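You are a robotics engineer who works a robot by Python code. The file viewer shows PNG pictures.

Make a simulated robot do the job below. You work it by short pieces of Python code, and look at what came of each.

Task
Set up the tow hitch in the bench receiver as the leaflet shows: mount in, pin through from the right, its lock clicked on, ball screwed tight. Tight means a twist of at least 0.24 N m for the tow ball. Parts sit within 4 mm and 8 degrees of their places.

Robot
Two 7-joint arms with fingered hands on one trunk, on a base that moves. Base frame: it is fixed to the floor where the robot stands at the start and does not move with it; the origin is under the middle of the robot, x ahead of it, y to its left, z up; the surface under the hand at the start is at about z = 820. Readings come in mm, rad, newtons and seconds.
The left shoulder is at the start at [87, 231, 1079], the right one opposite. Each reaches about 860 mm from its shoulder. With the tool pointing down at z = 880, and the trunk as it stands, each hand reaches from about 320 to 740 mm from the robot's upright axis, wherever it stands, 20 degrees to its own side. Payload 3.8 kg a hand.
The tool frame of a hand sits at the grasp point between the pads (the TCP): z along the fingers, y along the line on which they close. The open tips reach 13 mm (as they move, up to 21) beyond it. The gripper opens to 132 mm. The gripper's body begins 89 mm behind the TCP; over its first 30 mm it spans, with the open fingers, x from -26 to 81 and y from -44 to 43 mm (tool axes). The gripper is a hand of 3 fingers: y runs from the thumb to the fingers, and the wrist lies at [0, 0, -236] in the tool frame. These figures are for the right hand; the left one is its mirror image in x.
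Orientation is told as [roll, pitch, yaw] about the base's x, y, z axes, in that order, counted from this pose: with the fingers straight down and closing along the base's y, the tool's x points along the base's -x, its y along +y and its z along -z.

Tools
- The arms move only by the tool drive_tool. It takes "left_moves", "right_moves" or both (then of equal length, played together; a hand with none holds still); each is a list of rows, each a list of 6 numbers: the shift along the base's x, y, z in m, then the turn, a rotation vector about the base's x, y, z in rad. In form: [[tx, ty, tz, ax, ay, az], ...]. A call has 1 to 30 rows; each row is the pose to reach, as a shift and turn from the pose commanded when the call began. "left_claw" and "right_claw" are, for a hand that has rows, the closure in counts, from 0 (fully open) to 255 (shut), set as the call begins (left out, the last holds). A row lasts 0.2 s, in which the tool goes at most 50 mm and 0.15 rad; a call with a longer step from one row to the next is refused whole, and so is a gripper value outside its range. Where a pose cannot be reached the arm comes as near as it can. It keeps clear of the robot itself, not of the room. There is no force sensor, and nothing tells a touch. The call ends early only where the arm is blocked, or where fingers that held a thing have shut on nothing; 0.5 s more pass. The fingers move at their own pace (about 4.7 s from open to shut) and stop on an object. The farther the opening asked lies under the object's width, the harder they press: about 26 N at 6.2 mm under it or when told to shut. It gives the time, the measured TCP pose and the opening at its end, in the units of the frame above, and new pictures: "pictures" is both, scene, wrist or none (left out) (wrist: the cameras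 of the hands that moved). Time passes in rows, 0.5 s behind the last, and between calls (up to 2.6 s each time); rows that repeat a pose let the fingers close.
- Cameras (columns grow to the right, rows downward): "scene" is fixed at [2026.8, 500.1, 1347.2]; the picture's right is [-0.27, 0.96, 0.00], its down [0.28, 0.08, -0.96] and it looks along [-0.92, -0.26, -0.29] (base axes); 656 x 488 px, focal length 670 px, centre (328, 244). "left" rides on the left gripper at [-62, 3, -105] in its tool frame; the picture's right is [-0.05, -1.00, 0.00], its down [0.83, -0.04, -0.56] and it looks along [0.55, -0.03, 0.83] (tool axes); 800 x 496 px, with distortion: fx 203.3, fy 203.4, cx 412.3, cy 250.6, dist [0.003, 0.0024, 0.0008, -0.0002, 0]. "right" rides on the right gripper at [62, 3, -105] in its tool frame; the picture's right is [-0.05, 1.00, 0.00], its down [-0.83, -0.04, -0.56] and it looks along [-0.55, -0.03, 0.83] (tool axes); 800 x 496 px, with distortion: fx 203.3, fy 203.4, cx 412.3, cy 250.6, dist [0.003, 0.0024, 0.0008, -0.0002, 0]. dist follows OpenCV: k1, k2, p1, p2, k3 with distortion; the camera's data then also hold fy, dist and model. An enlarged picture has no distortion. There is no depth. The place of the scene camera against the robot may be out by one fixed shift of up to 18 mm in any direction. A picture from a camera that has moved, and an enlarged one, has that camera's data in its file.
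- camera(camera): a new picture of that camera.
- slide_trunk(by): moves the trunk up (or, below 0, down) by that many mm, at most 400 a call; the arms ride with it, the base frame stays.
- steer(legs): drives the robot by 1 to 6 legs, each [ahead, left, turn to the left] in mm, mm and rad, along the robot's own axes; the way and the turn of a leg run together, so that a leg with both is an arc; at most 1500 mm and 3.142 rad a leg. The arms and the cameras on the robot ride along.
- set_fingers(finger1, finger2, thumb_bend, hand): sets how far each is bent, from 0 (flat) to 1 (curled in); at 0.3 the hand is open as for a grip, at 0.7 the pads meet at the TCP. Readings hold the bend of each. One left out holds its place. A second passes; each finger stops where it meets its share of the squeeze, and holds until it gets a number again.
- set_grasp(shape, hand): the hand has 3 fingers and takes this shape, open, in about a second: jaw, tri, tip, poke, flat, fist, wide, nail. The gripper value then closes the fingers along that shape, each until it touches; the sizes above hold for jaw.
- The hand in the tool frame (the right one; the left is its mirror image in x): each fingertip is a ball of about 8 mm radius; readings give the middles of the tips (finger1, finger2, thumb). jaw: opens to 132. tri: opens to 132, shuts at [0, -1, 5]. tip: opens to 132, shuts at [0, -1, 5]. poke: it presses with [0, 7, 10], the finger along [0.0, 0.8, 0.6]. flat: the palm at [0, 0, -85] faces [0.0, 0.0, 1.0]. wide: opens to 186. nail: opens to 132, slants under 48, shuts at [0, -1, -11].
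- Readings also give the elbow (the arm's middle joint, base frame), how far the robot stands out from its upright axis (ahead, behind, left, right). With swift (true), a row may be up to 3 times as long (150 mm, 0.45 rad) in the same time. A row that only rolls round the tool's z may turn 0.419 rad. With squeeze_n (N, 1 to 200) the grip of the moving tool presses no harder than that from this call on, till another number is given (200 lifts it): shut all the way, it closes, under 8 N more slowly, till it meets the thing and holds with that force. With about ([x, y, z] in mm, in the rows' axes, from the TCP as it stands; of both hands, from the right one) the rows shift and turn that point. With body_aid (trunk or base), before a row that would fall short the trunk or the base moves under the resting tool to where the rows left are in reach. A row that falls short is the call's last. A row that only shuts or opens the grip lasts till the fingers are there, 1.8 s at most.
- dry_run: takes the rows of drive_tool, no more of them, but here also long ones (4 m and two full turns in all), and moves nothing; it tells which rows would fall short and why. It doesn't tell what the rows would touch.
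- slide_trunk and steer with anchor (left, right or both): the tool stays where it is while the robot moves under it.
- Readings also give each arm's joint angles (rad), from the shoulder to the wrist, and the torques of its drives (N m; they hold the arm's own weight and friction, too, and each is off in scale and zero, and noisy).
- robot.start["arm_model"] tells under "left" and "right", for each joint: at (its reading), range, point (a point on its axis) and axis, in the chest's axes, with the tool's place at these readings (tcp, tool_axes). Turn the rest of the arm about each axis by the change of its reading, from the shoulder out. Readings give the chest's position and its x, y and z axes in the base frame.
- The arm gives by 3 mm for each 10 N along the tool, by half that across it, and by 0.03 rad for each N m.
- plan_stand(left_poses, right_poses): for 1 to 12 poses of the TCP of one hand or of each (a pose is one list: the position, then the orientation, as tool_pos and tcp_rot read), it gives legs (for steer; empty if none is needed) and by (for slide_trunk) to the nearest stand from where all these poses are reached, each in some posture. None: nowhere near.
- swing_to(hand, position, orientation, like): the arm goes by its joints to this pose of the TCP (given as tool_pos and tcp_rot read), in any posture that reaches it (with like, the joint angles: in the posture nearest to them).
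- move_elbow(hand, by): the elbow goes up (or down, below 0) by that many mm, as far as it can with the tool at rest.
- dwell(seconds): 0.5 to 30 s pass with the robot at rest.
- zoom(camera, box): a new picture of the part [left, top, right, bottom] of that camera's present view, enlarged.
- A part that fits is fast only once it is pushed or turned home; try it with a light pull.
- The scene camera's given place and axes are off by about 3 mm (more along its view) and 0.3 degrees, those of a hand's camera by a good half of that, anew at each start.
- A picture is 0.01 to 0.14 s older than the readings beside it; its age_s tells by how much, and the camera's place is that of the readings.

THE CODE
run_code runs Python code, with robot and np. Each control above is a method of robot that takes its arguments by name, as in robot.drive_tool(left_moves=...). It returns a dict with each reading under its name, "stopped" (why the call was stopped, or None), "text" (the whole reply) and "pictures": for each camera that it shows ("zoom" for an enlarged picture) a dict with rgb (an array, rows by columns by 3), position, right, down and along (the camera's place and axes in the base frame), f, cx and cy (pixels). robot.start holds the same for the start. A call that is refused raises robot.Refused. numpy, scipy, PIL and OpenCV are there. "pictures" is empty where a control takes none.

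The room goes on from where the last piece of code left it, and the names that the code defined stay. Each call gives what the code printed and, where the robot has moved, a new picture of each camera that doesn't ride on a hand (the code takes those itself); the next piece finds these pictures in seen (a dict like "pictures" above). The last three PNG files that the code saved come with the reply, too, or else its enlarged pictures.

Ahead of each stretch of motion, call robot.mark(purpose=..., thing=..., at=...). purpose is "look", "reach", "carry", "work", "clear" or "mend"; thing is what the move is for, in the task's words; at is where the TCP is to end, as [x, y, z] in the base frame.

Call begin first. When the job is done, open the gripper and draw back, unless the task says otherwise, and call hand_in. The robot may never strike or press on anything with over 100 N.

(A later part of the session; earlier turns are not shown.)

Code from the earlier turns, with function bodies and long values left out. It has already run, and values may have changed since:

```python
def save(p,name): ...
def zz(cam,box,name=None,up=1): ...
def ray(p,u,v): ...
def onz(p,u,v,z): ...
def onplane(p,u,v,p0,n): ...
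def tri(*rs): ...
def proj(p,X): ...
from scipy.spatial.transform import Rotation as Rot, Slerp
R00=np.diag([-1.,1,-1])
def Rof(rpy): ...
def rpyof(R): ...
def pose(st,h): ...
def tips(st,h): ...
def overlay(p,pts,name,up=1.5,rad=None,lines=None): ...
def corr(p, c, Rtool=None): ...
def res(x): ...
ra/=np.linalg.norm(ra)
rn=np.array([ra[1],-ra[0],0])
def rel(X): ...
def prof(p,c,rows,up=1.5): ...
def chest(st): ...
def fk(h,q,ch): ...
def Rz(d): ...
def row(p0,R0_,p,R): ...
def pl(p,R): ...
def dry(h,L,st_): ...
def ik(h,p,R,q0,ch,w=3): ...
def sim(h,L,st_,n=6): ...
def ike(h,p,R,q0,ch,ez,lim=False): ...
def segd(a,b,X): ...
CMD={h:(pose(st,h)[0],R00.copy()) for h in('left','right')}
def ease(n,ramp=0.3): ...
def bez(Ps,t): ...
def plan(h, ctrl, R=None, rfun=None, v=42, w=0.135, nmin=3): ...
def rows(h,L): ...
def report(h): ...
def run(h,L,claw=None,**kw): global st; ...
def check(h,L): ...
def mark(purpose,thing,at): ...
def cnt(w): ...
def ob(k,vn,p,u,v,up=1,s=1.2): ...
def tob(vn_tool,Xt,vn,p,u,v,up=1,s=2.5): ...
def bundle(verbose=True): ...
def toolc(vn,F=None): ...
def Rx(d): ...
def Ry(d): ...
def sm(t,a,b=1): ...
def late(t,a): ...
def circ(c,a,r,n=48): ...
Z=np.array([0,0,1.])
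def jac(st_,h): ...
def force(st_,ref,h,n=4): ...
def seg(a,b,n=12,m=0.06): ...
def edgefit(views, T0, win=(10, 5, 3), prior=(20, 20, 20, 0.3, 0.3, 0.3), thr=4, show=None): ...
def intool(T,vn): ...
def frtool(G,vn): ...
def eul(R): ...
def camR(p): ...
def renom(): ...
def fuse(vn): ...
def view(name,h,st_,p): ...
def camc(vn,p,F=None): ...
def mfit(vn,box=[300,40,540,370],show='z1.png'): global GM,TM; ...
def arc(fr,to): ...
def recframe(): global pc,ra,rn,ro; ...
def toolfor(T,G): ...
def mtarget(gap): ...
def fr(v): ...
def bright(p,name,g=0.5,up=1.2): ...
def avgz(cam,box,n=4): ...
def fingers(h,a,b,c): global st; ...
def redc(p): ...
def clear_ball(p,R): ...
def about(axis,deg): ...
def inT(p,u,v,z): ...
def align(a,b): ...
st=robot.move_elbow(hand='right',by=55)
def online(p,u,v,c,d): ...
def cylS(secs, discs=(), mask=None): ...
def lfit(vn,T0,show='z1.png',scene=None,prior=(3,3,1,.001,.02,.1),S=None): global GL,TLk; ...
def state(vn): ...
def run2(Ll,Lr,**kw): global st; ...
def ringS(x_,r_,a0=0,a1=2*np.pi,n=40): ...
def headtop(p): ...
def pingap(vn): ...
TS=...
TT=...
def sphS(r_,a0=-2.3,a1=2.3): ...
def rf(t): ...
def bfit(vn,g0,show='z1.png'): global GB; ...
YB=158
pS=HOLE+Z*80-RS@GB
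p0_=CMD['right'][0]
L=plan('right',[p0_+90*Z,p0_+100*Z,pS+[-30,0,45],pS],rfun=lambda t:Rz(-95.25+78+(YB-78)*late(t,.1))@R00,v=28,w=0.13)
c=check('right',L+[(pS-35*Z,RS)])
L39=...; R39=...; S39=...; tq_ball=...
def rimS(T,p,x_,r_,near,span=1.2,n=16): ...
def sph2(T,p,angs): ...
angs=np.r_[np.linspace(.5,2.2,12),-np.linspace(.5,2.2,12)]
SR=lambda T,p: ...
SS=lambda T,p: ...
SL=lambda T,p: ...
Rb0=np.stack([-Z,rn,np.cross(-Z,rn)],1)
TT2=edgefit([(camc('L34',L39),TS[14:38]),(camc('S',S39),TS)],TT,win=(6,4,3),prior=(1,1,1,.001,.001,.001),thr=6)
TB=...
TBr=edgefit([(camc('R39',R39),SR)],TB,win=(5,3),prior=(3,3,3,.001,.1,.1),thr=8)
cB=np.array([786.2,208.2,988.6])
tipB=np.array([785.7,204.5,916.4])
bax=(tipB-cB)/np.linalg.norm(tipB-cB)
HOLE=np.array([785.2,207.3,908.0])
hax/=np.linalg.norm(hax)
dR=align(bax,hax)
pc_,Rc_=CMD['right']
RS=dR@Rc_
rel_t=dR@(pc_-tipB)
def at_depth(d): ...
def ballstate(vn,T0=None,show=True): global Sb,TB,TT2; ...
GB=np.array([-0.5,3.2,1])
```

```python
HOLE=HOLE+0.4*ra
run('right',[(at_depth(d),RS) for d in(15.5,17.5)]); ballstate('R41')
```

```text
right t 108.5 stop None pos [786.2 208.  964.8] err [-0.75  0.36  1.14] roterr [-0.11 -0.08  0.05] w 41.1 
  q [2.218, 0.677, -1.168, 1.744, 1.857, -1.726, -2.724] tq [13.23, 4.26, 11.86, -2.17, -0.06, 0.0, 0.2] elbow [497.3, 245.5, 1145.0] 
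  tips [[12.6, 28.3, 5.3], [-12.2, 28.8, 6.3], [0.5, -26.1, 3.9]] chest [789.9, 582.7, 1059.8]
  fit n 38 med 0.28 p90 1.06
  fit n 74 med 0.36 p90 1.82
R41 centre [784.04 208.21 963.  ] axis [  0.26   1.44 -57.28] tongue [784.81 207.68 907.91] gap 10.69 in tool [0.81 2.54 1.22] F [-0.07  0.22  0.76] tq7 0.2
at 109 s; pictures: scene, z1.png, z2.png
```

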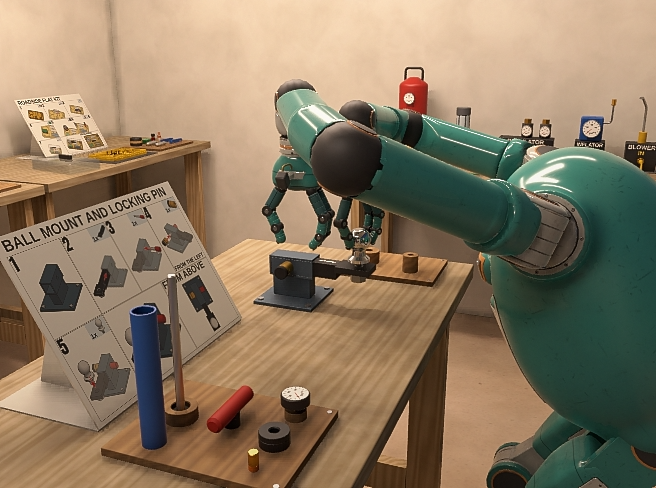

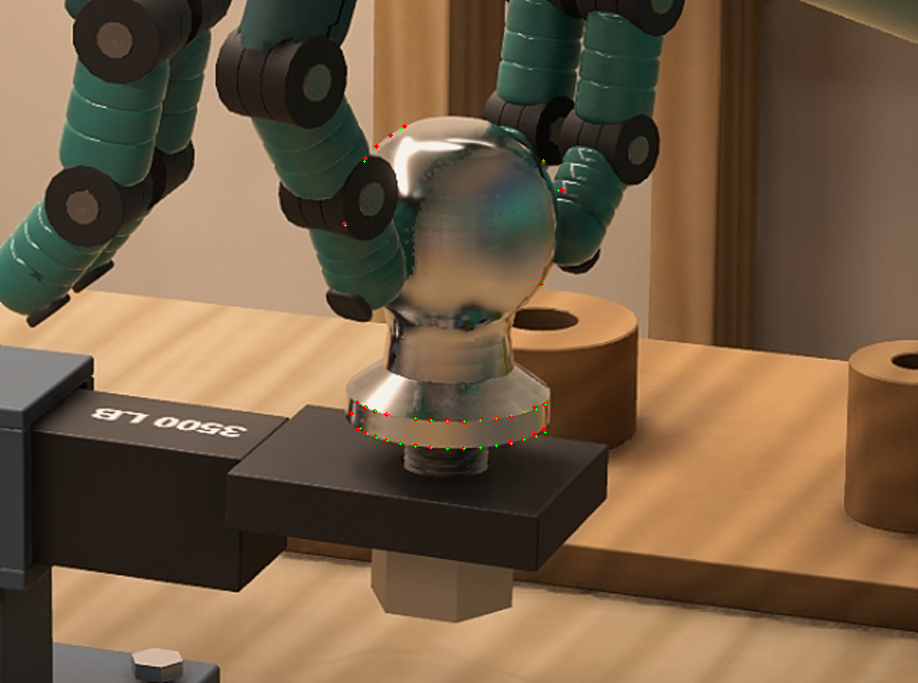

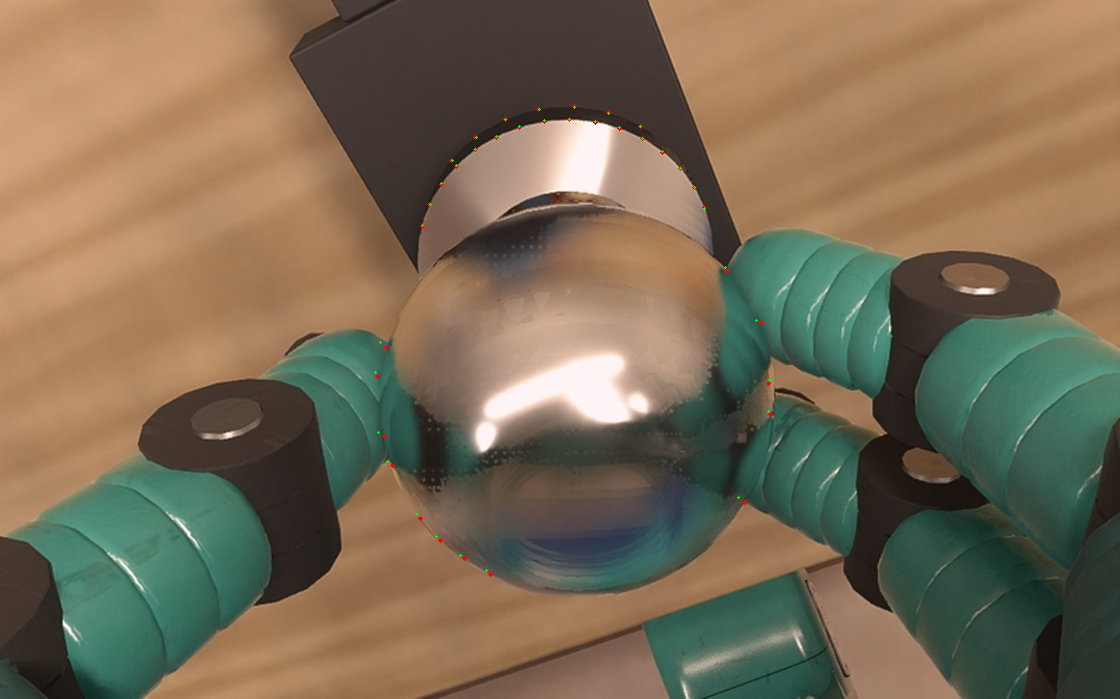

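```python
run('right',[(at_depth(d),RS) for d in(19.5,21.5,23.5)]); ballstate('R42')
```

```text
right t 109.6 stop None pos [786.4 207.4 960.3] err [-0.54 -0.12  2.64] roterr [-0.11 -0.08 -0.07] w 40.4 
  q [2.213, 0.677, -1.176, 1.747, 1.852, -1.716, -2.724] tq [11.86, 3.16, 8.97, -2.38, -0.22, -0.08, 0.25] elbow [495.4, 245.4, 1146.1] 
  tips [[12.6, 28.3, 5.3], [-12.2, 28.8, 6.3], [0.5, -26.1, 3.9]] chest [790.3, 582.9, 1061.0]
  fit n 38 med 0.35 p90 1.11
  fit n 83 med 0.63 p90 2.29
R42 centre [784.4  209.48 960.39] axis [  0.32  -0.58 -57.3 ] tongue [784.81 207.74 907.92] gap 8.06 in tool [-0.15  3.45  0.58] F [ 1.07 -0.51  7.18] tq7 0.25
at 110 s; pictures: scene, z1.png, z2.png
```

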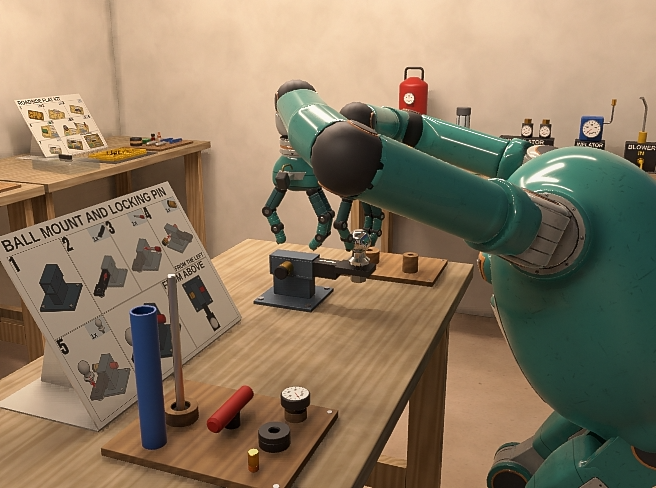

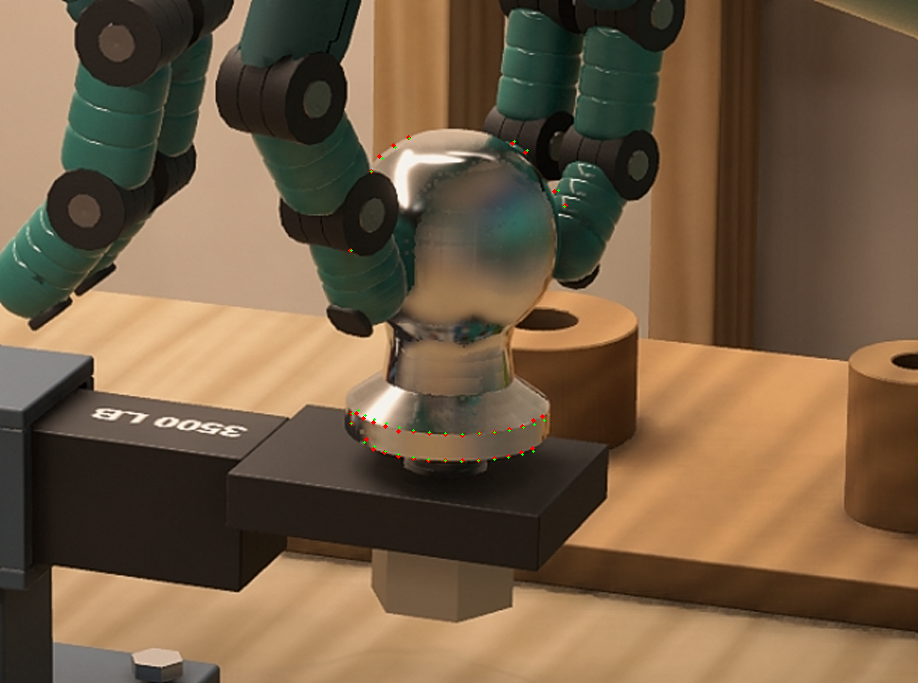

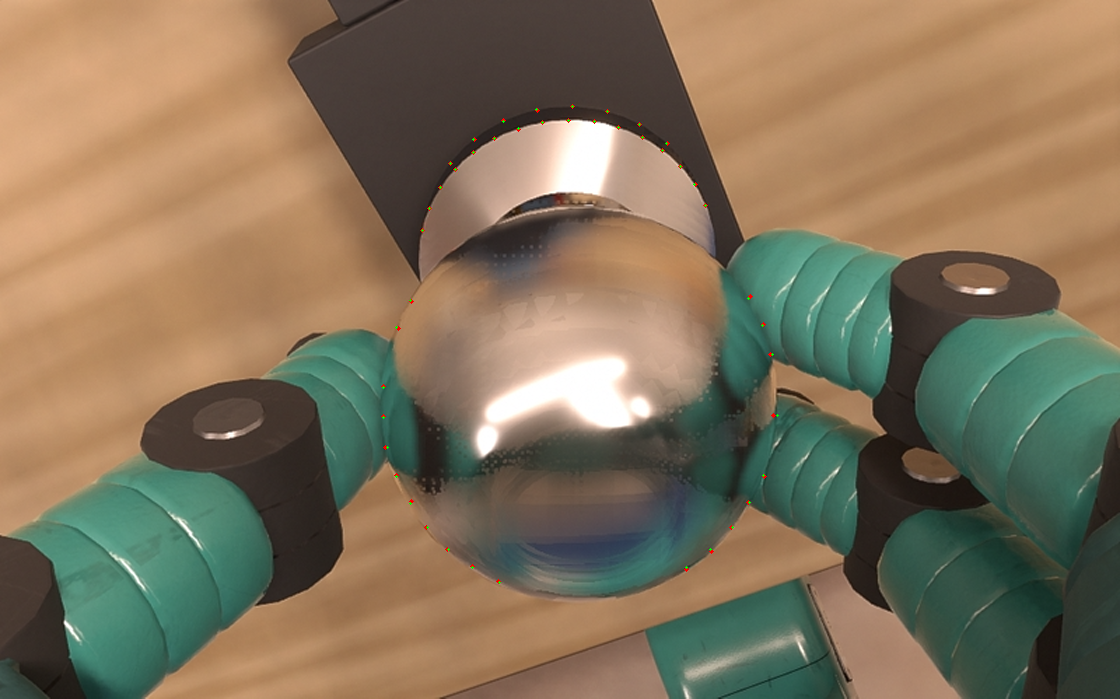

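```python
def screw(total,feed,cen,step=0.3,claw=None,**kw):
    global st
    p0,R0_=CMD['right']; n=2
    while np.diff(np.r_[0,ease(n,min(.5,2.5/n))]).max()*abs(total)>step: n+=1
    ss=ease(n,min(.5,2.5/n)); rw=[]
    for s in ss:
        Rr_=Rot.from_rotvec(hax*total*s).as_matrix(); p=cen+Rr_@(p0-cen)+hax*feed*s
        rw.append([float(v) for v in list((p-p0)/1000)+list(hax*total*s)])
    a={} if claw is None else {'right_claw':claw}
    st=robot.drive_tool(right_moves=rw,**a,**kw); CMD['right']=(p,Rr_@R0_); report('right')
    if st['stopped']: print(st['text'])
cen=CMD['right'][0]+RS@[0,3.0,0.6]
mark('work','ball',CMD['right'][0]-2.5*Z)
try: screw(5.5,2.5,cen,0.25)
except robot.Refused as e:
    print(e); screw(2.75,1.25,cen,0.147); screw(2.75,1.25,cen,0.147)
ballstate('R43')
```

```text
right t 114.8 stop None pos [787.7 209.2 958.6] err [ 0.55 -0.56  3.48] roterr [ 0.19  0.14 -0.15] w 39.5 
  q [2.684, 0.691, -1.789, 1.744, 2.217, -1.304, 2.58] tq [10.99, 3.57, 6.86, -4.04, -0.07, -0.02, 0.26] elbow [521.2, 298.9, 1266.6] 
  tips [[12.6, 28.3, 5.3], [-12.2, 28.8, 6.3], [-0.3, -24.7, 3.7]] chest [789.7, 583.3, 1059.4]
  fit n 37 med 0.27 p90 0.87
  fit n 98 med 0.69 p90 2.64
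R43 centre [783.83 208.09 958.78] axis [ -0.34  -0.5  -57.3 ] tongue [784.81 207.7  907.96] gap 6.43 in tool [-0.22  3.54 -0.26] F [7.62 1.36 9.6 ] tq7 0.26
at 115 s; pictures: scene, z1.png, z2.png
```

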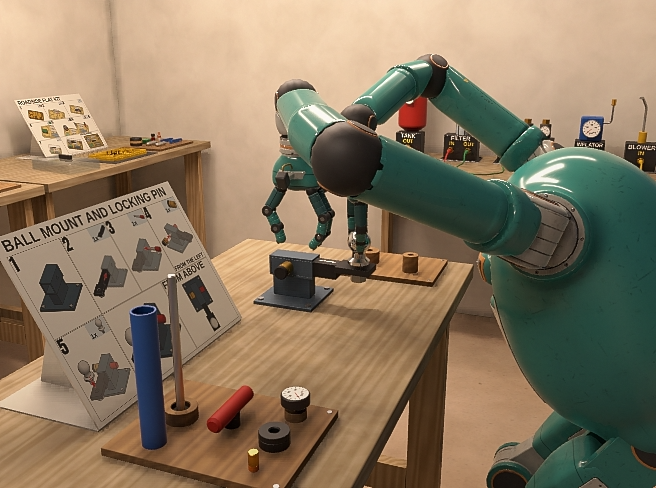

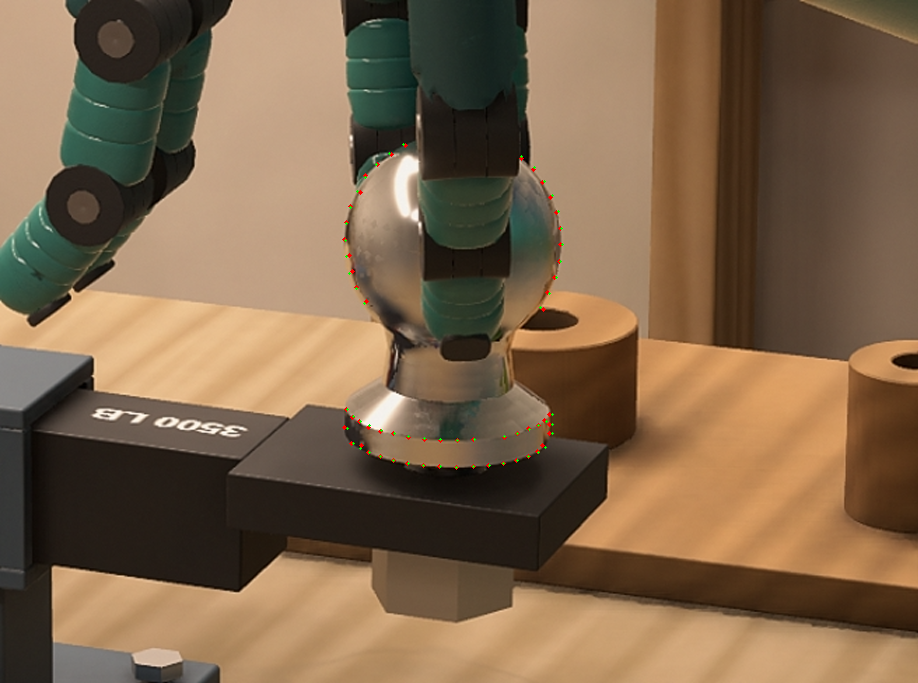

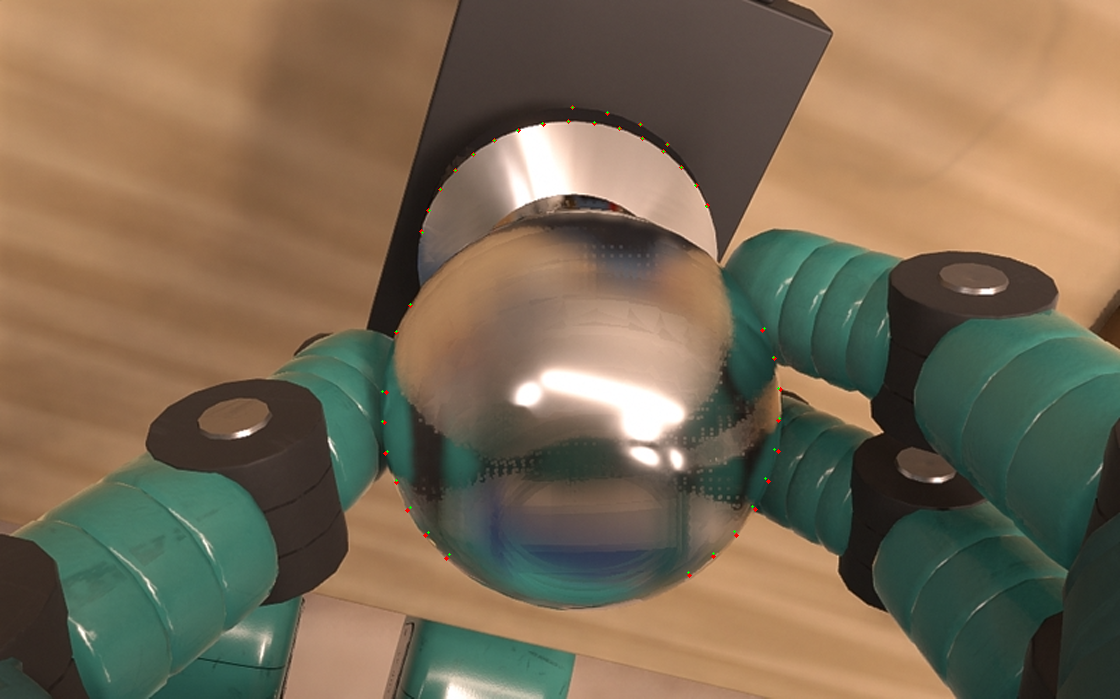

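```python
def screw(total,feed,cen,step=0.4,claw=None,lead=0,**kw):
    global st
    p0,R0_=CMD['right']; n=2
    while np.diff(np.r_[0,ease(n,min(.5,2.5/n))]).max()*abs(total)>step: n+=1
    ss=ease(n,min(.5,2.5/n)); rw=[[0.]*6]*lead
    for s in ss:
        Rr_=Rot.from_rotvec(hax*total*s).as_matrix(); p=cen+Rr_@(p0-cen)+hax*feed*s
        rw.append([float(v) for v in list((p-p0)/1000)+list(hax*total*s)])
    a={} if claw is None else {'right_claw':claw}
    st=robot.drive_tool(right_moves=rw,**a,**kw); CMD['right']=(p,Rr_@R0_); report('right')
    if st['stopped']: print(st['text'])
hax=-Z-0.015*ra; hax/=np.linalg.norm(hax)
cen=np.array([784.5,208.5,958.8])
Rn=align(CMD['right'][1][:,2],hax)@CMD['right'][1]
mark('work','ball',cen+3*Z)
run('right',[CMD['right'],(cen-Rn@[0,1.3,3.0],Rn)],claw=cnt(57))
screw(-5.65,0,cen); tq_open=np.array(st['right_joint torques'])
GB=np.array([0,1.3,3.]); ballstate('R44')
```

```text
right t 115.7 stop None pos [787.4 209.3 961.6] err [ 1.66  0.36 -0.19] roterr [ 0.17  0.   -0.08] w 50.7 
  q [2.697, 0.726, -1.784, 1.789, 2.187, -1.264, 2.601] tq [10.34, 3.76, 7.99, -5.19, 0.03, -0.05, 0.14] elbow [509.4, 302.6, 1270.7] 
  tips [[13.1, 35.0, 5.2], [-11.7, 34.5, 6.1], [-0.3, -34.3, 3.8]] chest [789.6, 583.6, 1059.4]
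right t 119.4 stop None pos [785.9 207.9 962.5] err [ 0.16 -0.23  0.7 ] roterr [-0.03 -0.02  0.17] w 57.4 
  q [2.18, 0.668, -1.119, 1.787, 1.791, -1.759, -2.84] tq [11.47, 2.84, 9.2, -2.04, -0.18, -0.12, 0.19] elbow [495.6, 248.4, 1136.3] 
  tips [[12.5, 36.3, 5.9], [-11.2, 35.6, 4.9], [0.6, -37.8, 3.6]] chest [789.6, 583.4, 1059.8]
  fit n 37 med 0.36 p90 0.99
  fit n 92 med 0.49 p90 2.4
R44 centre [784.26 208.64 958.85] axis [  0.22  -0.42 -57.3 ] tongue [784.81 207.74 907.91] gap 6.54 in tool [-0.71  1.48  3.15] F [ 0.19 -0.82  7.64] tq7 0.19
at 119 s; pictures: scene, z1.png, z2.png
```

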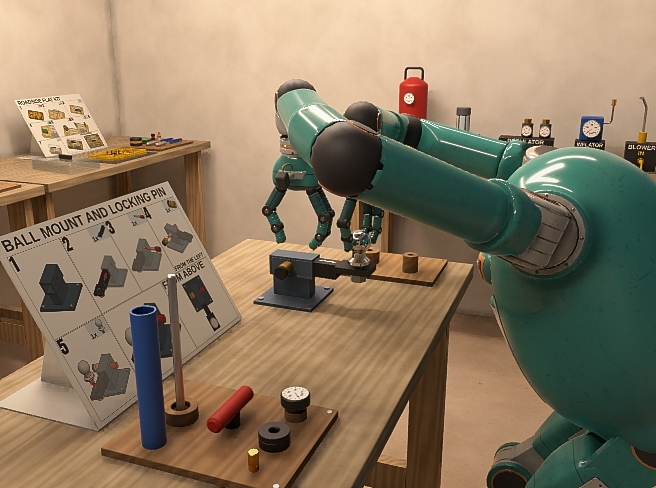

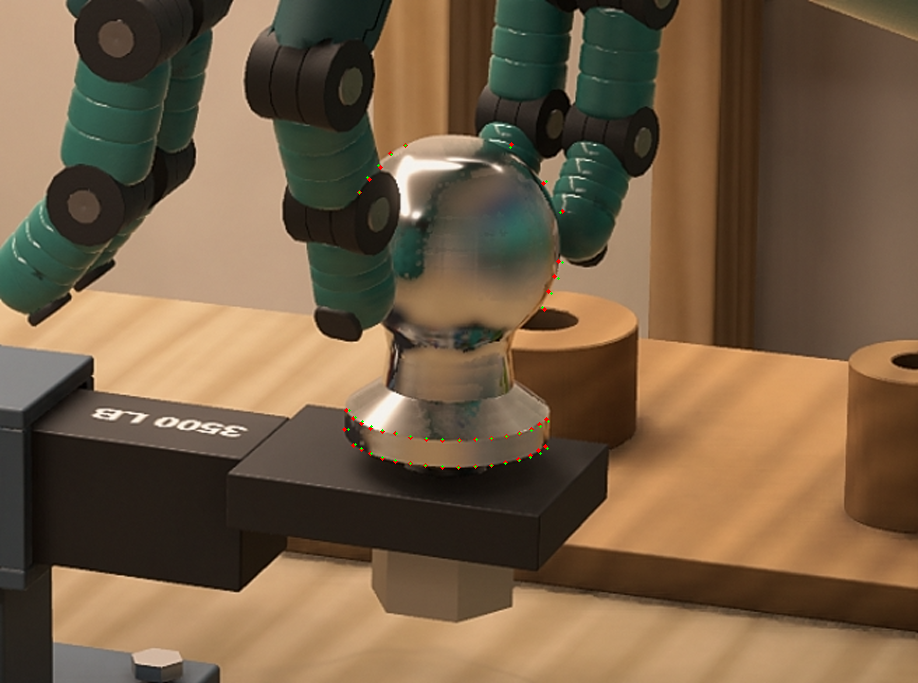

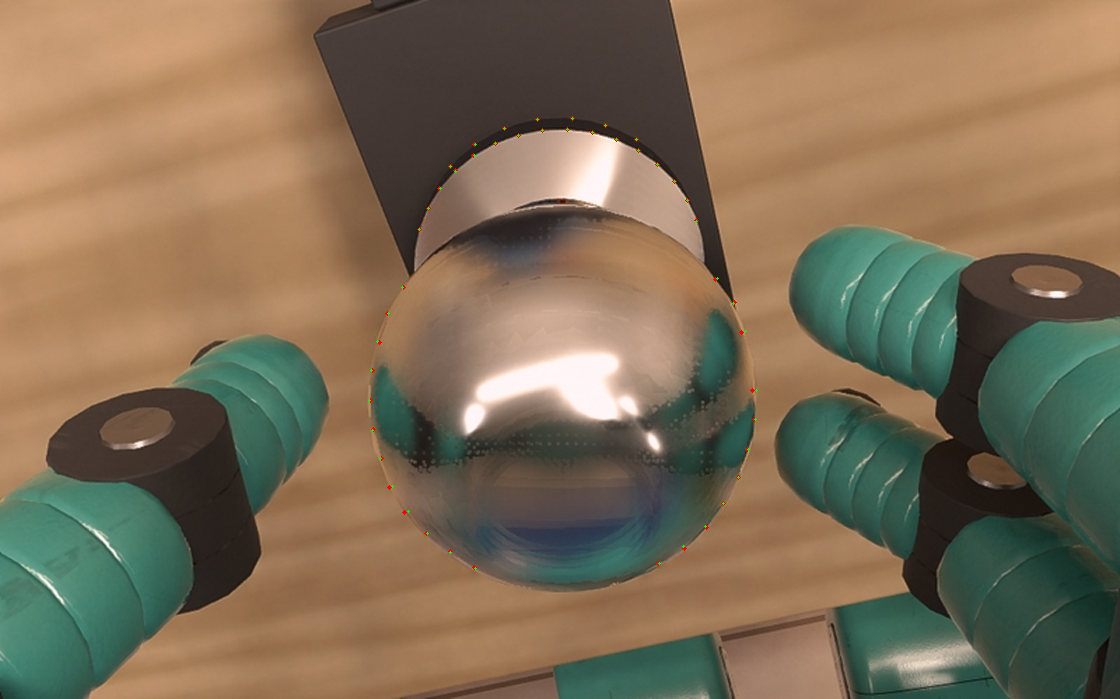

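```python
mark('work','ball',CMD['right'][0]-1.8*Z)
run('right',[CMD['right']],claw=255)
screw(5.7,1.9,cen); cen=cen+1.9*hax
ballstate('R45')
```

```text
right t 121.4 stop None pos [784.8 208.1 961. ] err [-0.94 -0.03 -0.8 ] roterr [ 0.02 -0.22  0.05] w 40.0 
  q [2.178, 0.668, -1.119, 1.787, 1.789, -1.756, -2.836] tq [12.78, 4.62, 11.31, -2.44, -0.39, -0.54, 0.19] elbow [495.6, 246.0, 1136.8] 
  tips [[12.8, 27.6, 4.9], [-11.7, 28.4, 4.7], [-0.2, -28.1, 3.6]] chest [789.9, 583.3, 1059.8]
right t 125.5 stop None pos [785.4 209.  960.7] err [-0.36  0.15  0.81] roterr [ 0.33  0.14 -0.25] w 40.0 
  q [2.693, 0.726, -1.789, 1.791, 2.189, -1.257, 2.648] tq [12.41, 4.3, 9.87, -6.61, -0.23, -0.23, 0.14] elbow [512.3, 303.5, 1271.5] 
  tips [[12.8, 27.6, 4.9], [-11.7, 28.4, 4.7], [-0.2, -28.1, 3.6]] chest [789.8, 583.2, 1059.8]
  fit n 36 med 0.44 p90 1.32
  fit n 85 med 0.52 p90 2.35
R45 centre [784.03 207.82 958.06] axis [ -1.66   1.43 -57.26] tongue [784.85 208.02 908.61] gap 5.06 in tool [0.64 1.41 2.32] F [ 9.52 -2.38  4.43] tq7 0.14
at 125 s; pictures: scene, z1.png, z2.png
```

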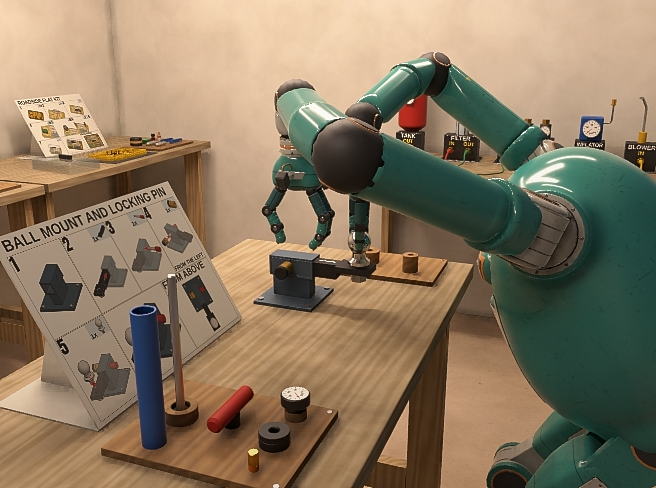

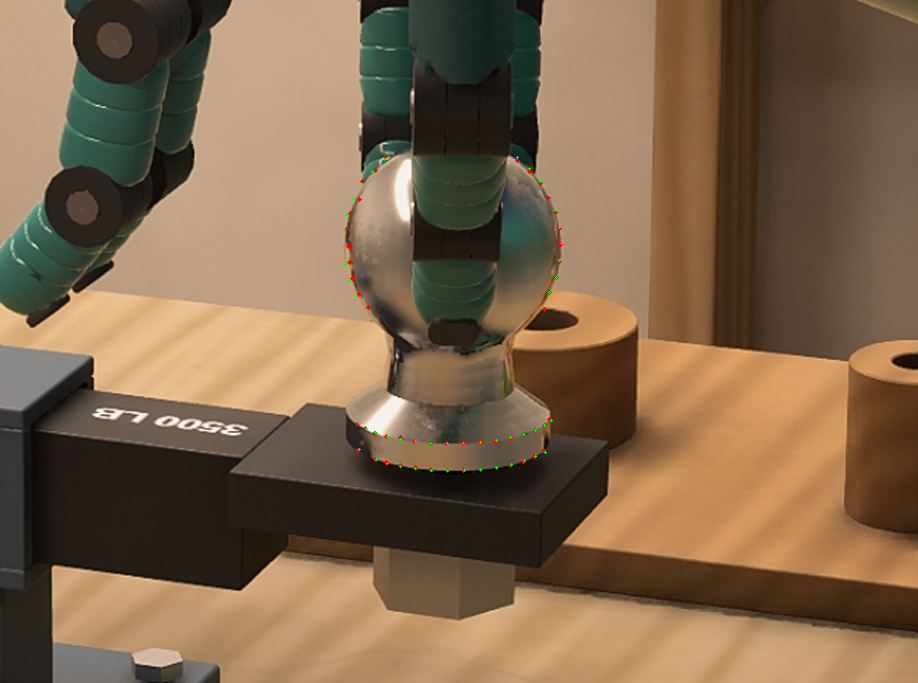

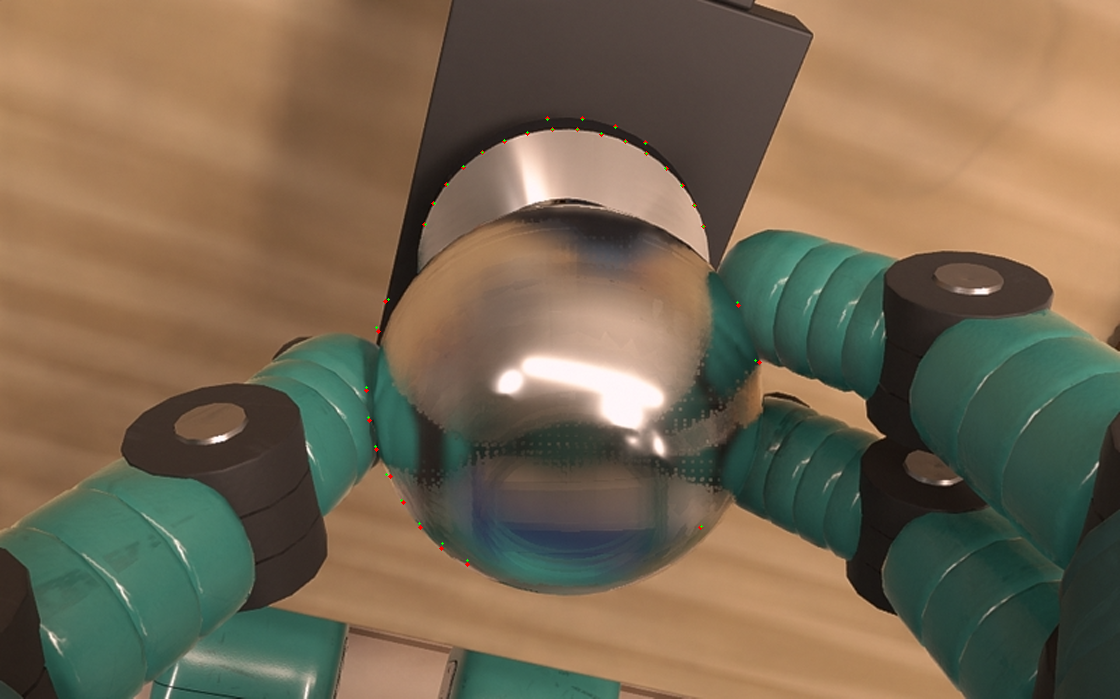

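```python
def rewind(feed=0):
    global cen
    run('right',[CMD['right']],claw=cnt(56))
    screw(-5.7,feed,cen); cen=cen+feed*hax
def stroke(vn,ang=5.7):
    global cen
    f=1.6*ang/(2*np.pi); mark('work','ball',CMD['right'][0]-f*Z)
    rewind()
    if st['stopped']: return False
    run('right',[CMD['right']],claw=255)
    screw(ang,f,cen); cen=cen+f*hax
    ballstate(vn); return not st['stopped']
GB=np.array([0,1.3,2.5])
if stroke('R46'): stroke('R47')
```

```text
right t 127.2 stop None pos [785.4 209.2 961.1] err [-0.36  0.35  1.21] roterr [ 0.21  0.11 -0.02] w 55.8 
  q [2.695, 0.724, -1.789, 1.789, 2.189, -1.26, 2.648] tq [10.52, 3.09, 7.15, -4.22, -0.17, 0.04, 0.19] elbow [512.2, 304.8, 1274.5] 
  tips [[11.8, 35.1, 4.8], [-12.1, 35.3, 4.4], [-0.3, -35.7, 3.8]] chest [789.7, 583.5, 1059.9]
right t 130.9 stop None pos [785.2 207.2 961. ] err [-0.53 -0.9   1.1 ] roterr [ 0.19 -0.09 -0.01] w 55.8 
  q [2.183, 0.668, -1.126, 1.782, 1.794, -1.756, -2.84] tq [12.06, 2.73, 8.81, -1.13, -0.2, 0.0, 0.25] elbow [496.9, 244.2, 1134.4] 
  tips [[11.8, 35.1, 4.8], [-12.1, 35.3, 4.4], [-0.3, -35.7, 3.8]] chest [789.6, 583.3, 1059.2]
right t 132.7 stop None pos [785.3 207.1 960.1] err [-0.43 -1.    0.2 ] roterr [ 0.08 -0.06 -0.24] w 39.2 
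  q [2.182, 0.668, -1.126, 1.785, 1.792, -1.754, -2.836] tq [13.69, 2.7, 11.67, -2.42, 0.08, 0.17, 0.26] elbow [495.6, 245.1, 1133.9] 
  tips [[11.5, 26.9, 4.9], [-11.5, 27.9, 5.3], [-0.3, -28.1, 3.3]] chest [789.6, 583.2, 1059.1]
right t 136.9 stop None pos [786.3 208.5 958.8] err [ 0.54 -0.33  0.36] roterr [ 0.26 -0.06 -0.02] w 38.2 
  q [2.686, 0.728, -1.78, 1.792, 2.18, -1.262, 2.651] tq [12.84, 4.93, 10.3, -6.73, -0.23, -0.18, 0.15] elbow [511.2, 302.0, 1269.4] 
  tips [[11.5, 26.9, 4.9], [-11.5, 26.7, 5.8], [-0.6, -27.7, 4.0]] chest [789.7, 582.9, 1058.9]
  fit n 36 med 0.29 p90 1.04
  fit n 89 med 0.45 p90 2.24
R46 centre [784.3  208.11 956.37] axis [ -1.01   0.32 -57.29] tongue [784.84 207.96 908.3 ] gap 3.66 in tool [-0.39  1.28  2.17] F [ 9.44 -1.95  2.76] tq7 0.15
right t 138.6 stop None pos [786.2 208.6 959.2] err [ 0.44 -0.23  0.76] roterr [0.09 0.13 0.03] w 56.0 
  q [2.688, 0.726, -1.78, 1.791, 2.178, -1.264, 2.651] tq [10.59, 3.13, 7.8, -4.18, -0.16, 0.01, 0.2] elbow [511.1, 302.4, 1271.8] 
  tips [[12.5, 35.8, 5.2], [-12.3, 36.3, 4.5], [0.1, -37.4, 4.8]] chest [789.7, 583.3, 1058.9]
right t 142.2 stop None pos [786.6 208.3 958.8] err [0.87 0.22 0.35] roterr [0.13 0.11 0.05] w 56.2 
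  q [2.176, 0.663, -1.124, 1.785, 1.787, -1.758, -2.836] tq [11.66, 2.94, 9.01, -1.93, -0.16, -0.03, 0.19] elbow [495.4, 246.9, 1135.1] 
  tips [[12.5, 35.8, 5.2], [-12.3, 36.3, 4.5], [0.1, -37.4, 4.8]] chest [789.7, 583.4, 1059.7]
right t 144.5 stop None pos [785.5 208.7 958.6] err [-0.23  0.62  0.15] roterr [ 0.2   0.14 -0.12] w 39.5 
  q [2.175, 0.665, -1.124, 1.787, 1.787, -1.758, -2.833] tq [13.11, 4.08, 11.87, -2.08, -0.48, -0.19, 0.24] elbow [495.4, 246.9, 1135.1] 
  tips [[11.8, 28.7, 5.5], [-12.3, 27.5, 4.5], [0.6, -27.5, 2.6]] chest [789.9, 583.2, 1059.6]
right t 148.1 stop None pos [786.6 208.8 958.2] err [ 0.85 -0.    1.21] roterr [ 0.12  0.26 -0.02] w 38.9 
  q [2.674, 0.726, -1.77, 1.792, 2.168, -1.271, 2.662] tq [12.74, 5.03, 9.17, -6.58, -0.57, 0.0, 0.23] elbow [512.1, 300.8, 1265.0] 
  tips [[11.4, 26.8, 5.0], [-12.1, 27.6, 4.6], [-0.7, -26.7, 3.6]] chest [789.8, 583.1, 1059.2]
  fit n 37 med 0.46 p90 1.13
  fit n 82 med 0.51 p90 1.54
R47 centre [784.27 207.98 955.14] axis [ -1.13   1.41 -57.27] tongue [784.86 208.12 908.57] gap 2.17 in tool [0.6  1.92 2.06] F [10.65 -1.11  4.12] tq7 0.23
at 148 s; pictures: scene, z1.png, z2.png
```

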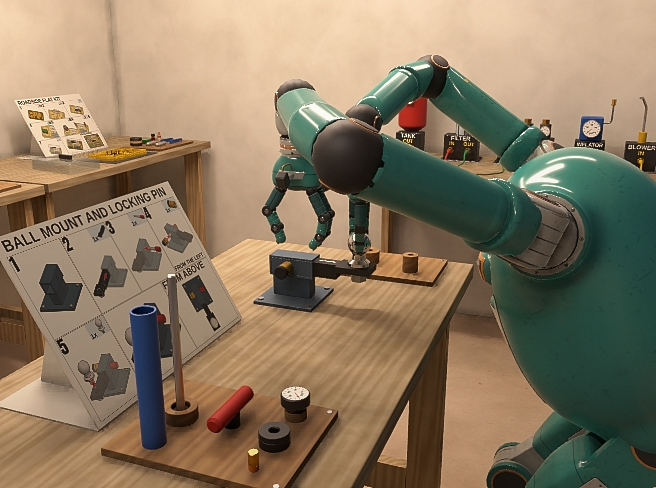

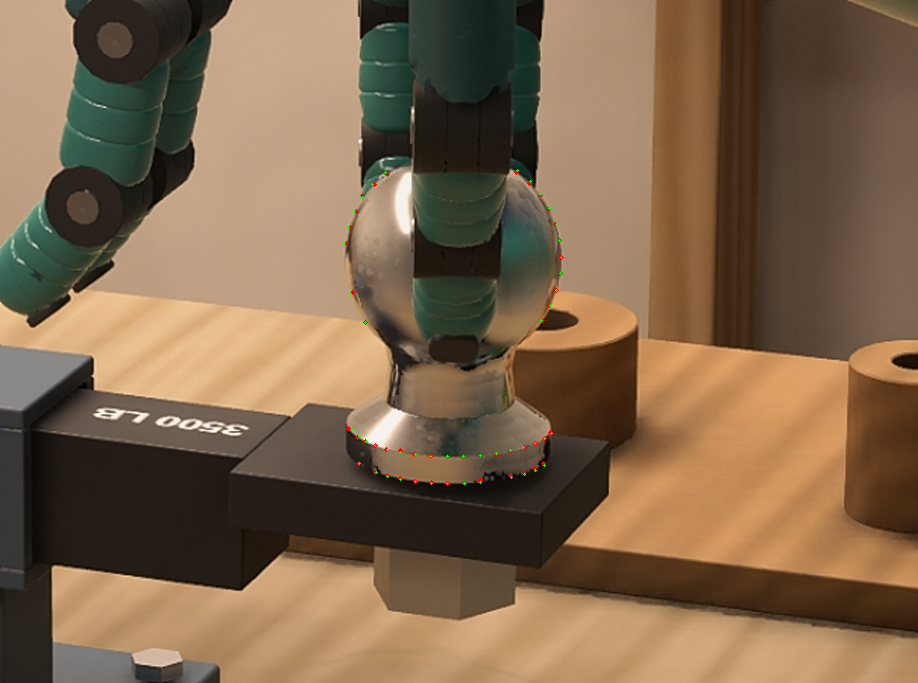

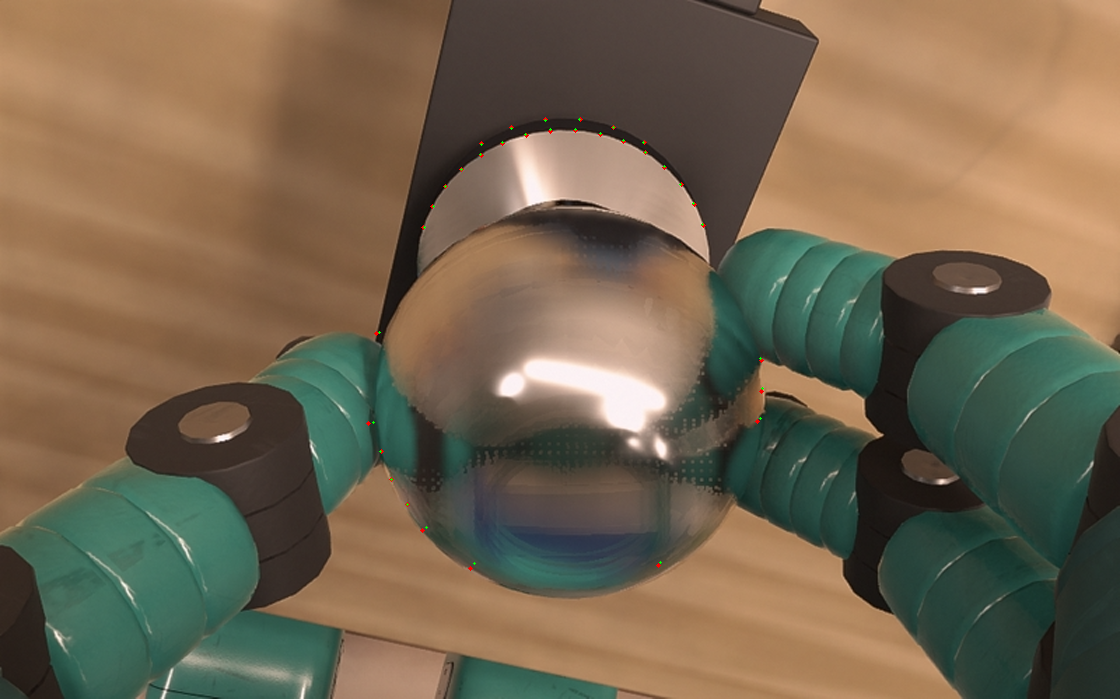

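```python
stroke('R48')
bright(avgz('scene',[338,245,382,278]),'z3.png',g=0.6,up=1.5)
```

```text
right t 149.9 stop None pos [785.1 209.6 956.8] err [-0.65  0.8  -0.19] roterr [0.21 0.34 0.09] w 54.9 
  q [2.674, 0.726, -1.768, 1.791, 2.168, -1.271, 2.658] tq [10.19, 2.79, 7.26, -4.34, -0.14, 0.02, 0.19] elbow [512.1, 300.8, 1265.0] 
  tips [[12.1, 35.8, 4.8], [-12.1, 35.6, 5.5], [-0.7, -36.6, 4.0]] chest [789.7, 583.3, 1059.2]
right t 153.5 stop None pos [786.9 207.8 957. ] err [ 1.17 -0.26 -0.  ] roterr [-0.09 -0.18  0.11] w 54.9 
  q [2.173, 0.667, -1.122, 1.792, 1.782, -1.752, -2.834] tq [11.31, 3.5, 9.29, -1.86, -0.21, 0.01, 0.17] elbow [494.4, 245.1, 1132.9] 
  tips [[12.1, 35.8, 4.8], [-12.1, 35.6, 5.5], [-0.7, -36.6, 4.0]] chest [789.7, 583.4, 1059.6]
right t 155.3 stop None pos [786.3 209.  956.6] err [ 0.57  0.94 -0.4 ] roterr [-0.09 -0.18 -0.  ] w 37.9 
  q [2.171, 0.667, -1.124, 1.792, 1.782, -1.751, -2.833] tq [13.75, 3.12, 11.54, -2.55, -0.04, -0.18, 0.12] elbow [494.4, 245.1, 1132.9] 
  tips [[12.5, 27.6, 4.4], [-12.6, 28.0, 4.6], [-0.5, -27.4, 3.5]] chest [789.7, 583.2, 1059.5]
right t 158.9 stop None pos [785.6 208.5 954.7] err [-0.15 -0.28 -0.84] roterr [ 0.06  0.01 -0.02] w 37.4 
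  q [2.667, 0.73, -1.766, 1.801, 2.155, -1.262, 2.669] tq [12.76, 4.89, 8.89, -6.0, -0.43, -0.22, 0.2] elbow [509.5, 300.3, 1265.6] 
  tips [[12.4, 26.6, 5.1], [-12.1, 27.1, 5.5], [-0.5, -27.4, 3.5]] chest [789.8, 583.3, 1059.8]
  fit n 38 med 0.26 p90 1.13
  fit n 90 med 0.57 p90 2.25
R48 centre [783.47 208.55 953.42] axis [ -0.86   0.56 -57.29] tongue [784.89 208.34 908.54] gap 0.47 in tool [-0.15  2.11  1.36] F [ 9.49 -0.08  4.2 ] tq7 0.2
at 159 s; pictures: scene, z1.png, z2.png, z3.png
```

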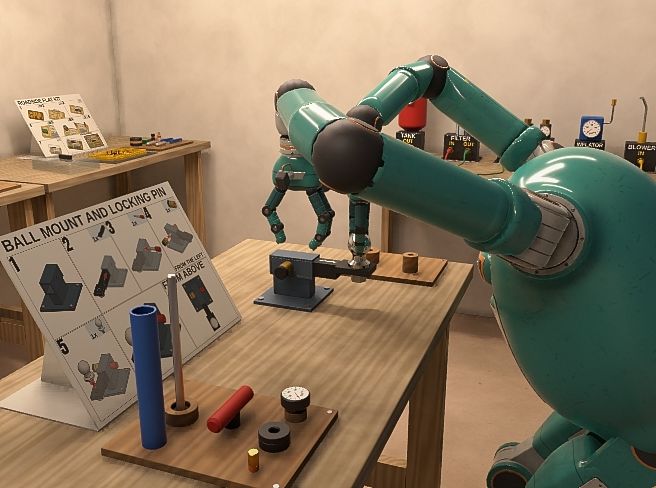

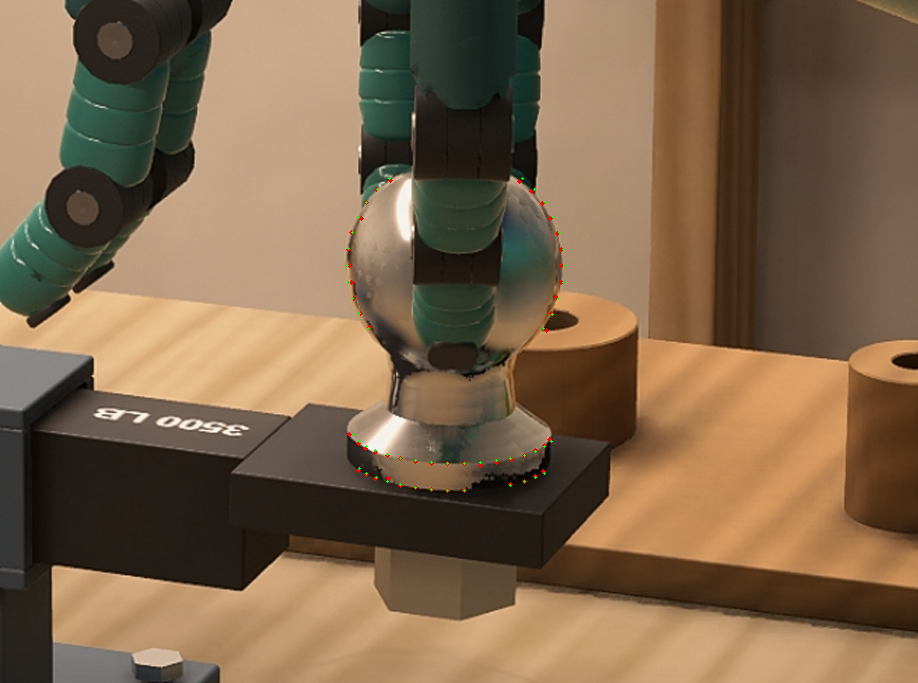

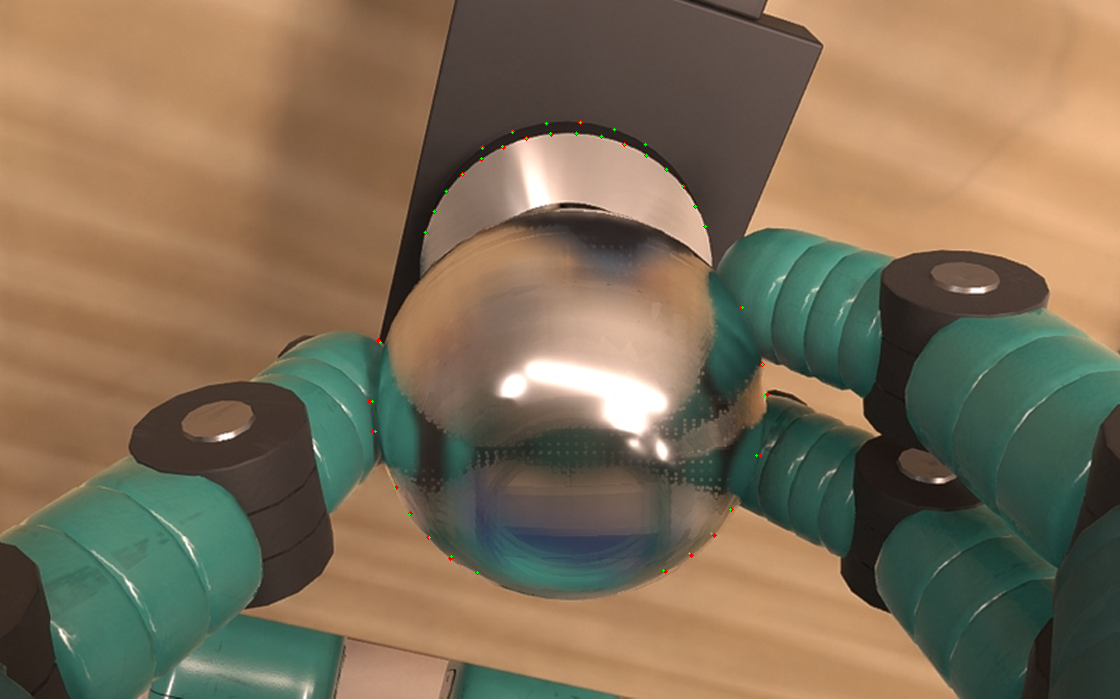

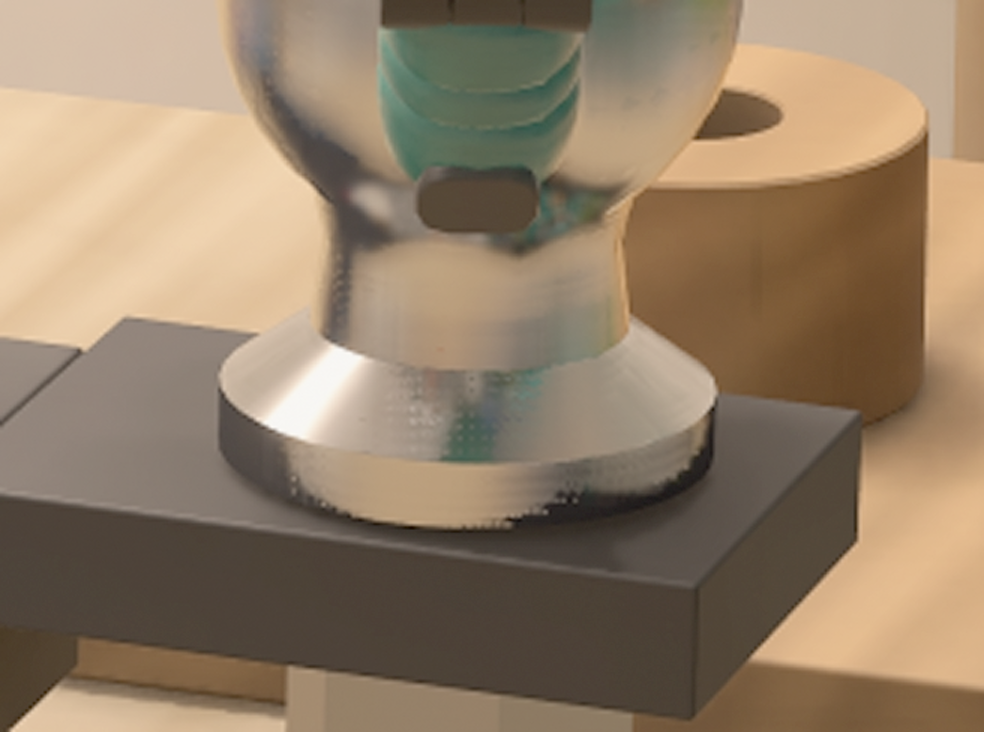

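```python
mark('work','ball',CMD['right'][0]-0.7*Z)
rewind(); run('right',[CMD['right']],claw=255)
tot=0
for a in (2.0,0.7,0.7,0.7,0.7,0.7):
    f=1.6*a/(2*np.pi); screw(a,f,cen,0.3); cen=cen+f*hax; tot+=a
    t7=st['right_joint torques'][6]; print('turned',tot,'tq7',t7)
    if abs(t7-0.19)>0.2 or st['stopped']: break
ballstate('R49')
```

```text
right t 160.6 stop None pos [786.2 209.1 956.6] err [0.45 0.32 1.06] roterr [ 0.06  0.01 -0.02] w 55.0 
  q [2.667, 0.73, -1.765, 1.799, 2.157, -1.264, 2.667] tq [10.29, 3.03, 7.49, -4.04, -0.14, 0.0, 0.22] elbow [508.7, 301.7, 1266.3] 
  tips [[11.2, 35.9, 6.4], [-13.1, 36.2, 6.7], [0.0, -37.7, 4.3]] chest [789.7, 583.5, 1059.8]
right t 164.3 stop None pos [785.7 208.9 956.6] err [-0.03  0.86  1.05] roterr [ 0.11  0.05 -0.01] w 55.1 
  q [2.166, 0.663, -1.119, 1.791, 1.78, -1.759, -2.831] tq [11.68, 3.11, 8.92, -1.71, -0.09, 0.02, 0.25] elbow [495.1, 243.3, 1132.5] 
  tips [[11.2, 35.9, 6.4], [-13.1, 36.2, 6.7], [0.0, -37.7, 4.3]] chest [789.7, 583.5, 1059.8]
right t 166.0 stop None pos [784.7 206.8 954.6] err [-1.03 -1.24 -0.95] roterr [ 0.37  0.09 -0.3 ] w 39.1 
  q [2.166, 0.663, -1.121, 1.791, 1.778, -1.758, -2.827] tq [13.78, 3.47, 11.59, -2.28, -0.03, -0.25, 0.14] elbow [495.9, 242.3, 1129.4] 
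  tips [[11.3, 28.8, 5.0], [-11.9, 28.8, 5.4], [0.0, -26.6, 4.0]] chest [789.7, 583.3, 1059.8]
right t 168.3 stop None pos [784.6 207.6 955.2] err [1.   0.1  0.15] roterr [ 0.    0.02 -0.01] w 38.8 
  q [2.288, 0.716, -1.281, 1.798, 1.868, -1.625, -0.867] tq [13.24, 3.49, 11.79, -3.82, -0.31, -0.03, 0.18] elbow [491.0, 255.1, 1165.5] 
  tips [[11.3, 28.8, 5.0], [-11.9, 28.8, 5.4], [0.0, -26.6, 4.0]] chest [789.7, 583.1, 1059.0]
turned 2.0 tq7 0.18
right t 169.9 stop None pos [783.7 208.6 954. ] err [ 0.5   0.31 -0.86] roterr [-0.16  0.21 -0.01] w 38.8 
  q [2.349, 0.731, -1.361, 1.808, 1.908, -1.559, -0.183] tq [12.97, 4.38, 11.71, -4.3, -0.44, 0.03, 0.18] elbow [490.7, 260.6, 1185.3] 
  tips [[11.3, 28.8, 5.0], [-11.9, 28.8, 5.4], [0.0, -26.6, 4.0]] chest [789.7, 583.3, 1059.9]
turned 2.7 tq7 0.18
right t 171.1 stop None pos [783.7 208.8 953.3] err [ 0.29 -0.36 -1.37] roterr [-0.05  0.31  0.91] w 37.8 
  q [2.4, 0.738, -1.426, 1.806, 1.944, -1.51, 0.485] tq [14.17, 5.52, 11.74, -5.07, -0.3, -0.54, 0.82] elbow [490.5, 266.7, 1201.3] 
  tips [[11.3, 28.8, 5.0], [-11.9, 28.8, 5.4], [-0.8, -26.2, 4.2]] chest [789.9, 582.8, 1059.4]
turned 3.4000000000000004 tq7 0.82
  fit n 38 med 0.24 p90 0.6
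  fit n 81 med 0.83 p90 1.87
R49 centre [785.2  206.76 952.43] axis [  3.31  -0.49 -57.2 ] tongue [784.72 206.87 907.92] gap 0.11 in tool [-0.92  1.47  1.03] F [ 5.34  0.21 -1.09] tq7 0.82
at 171 s; pictures: scene, z1.png, z2.png
```

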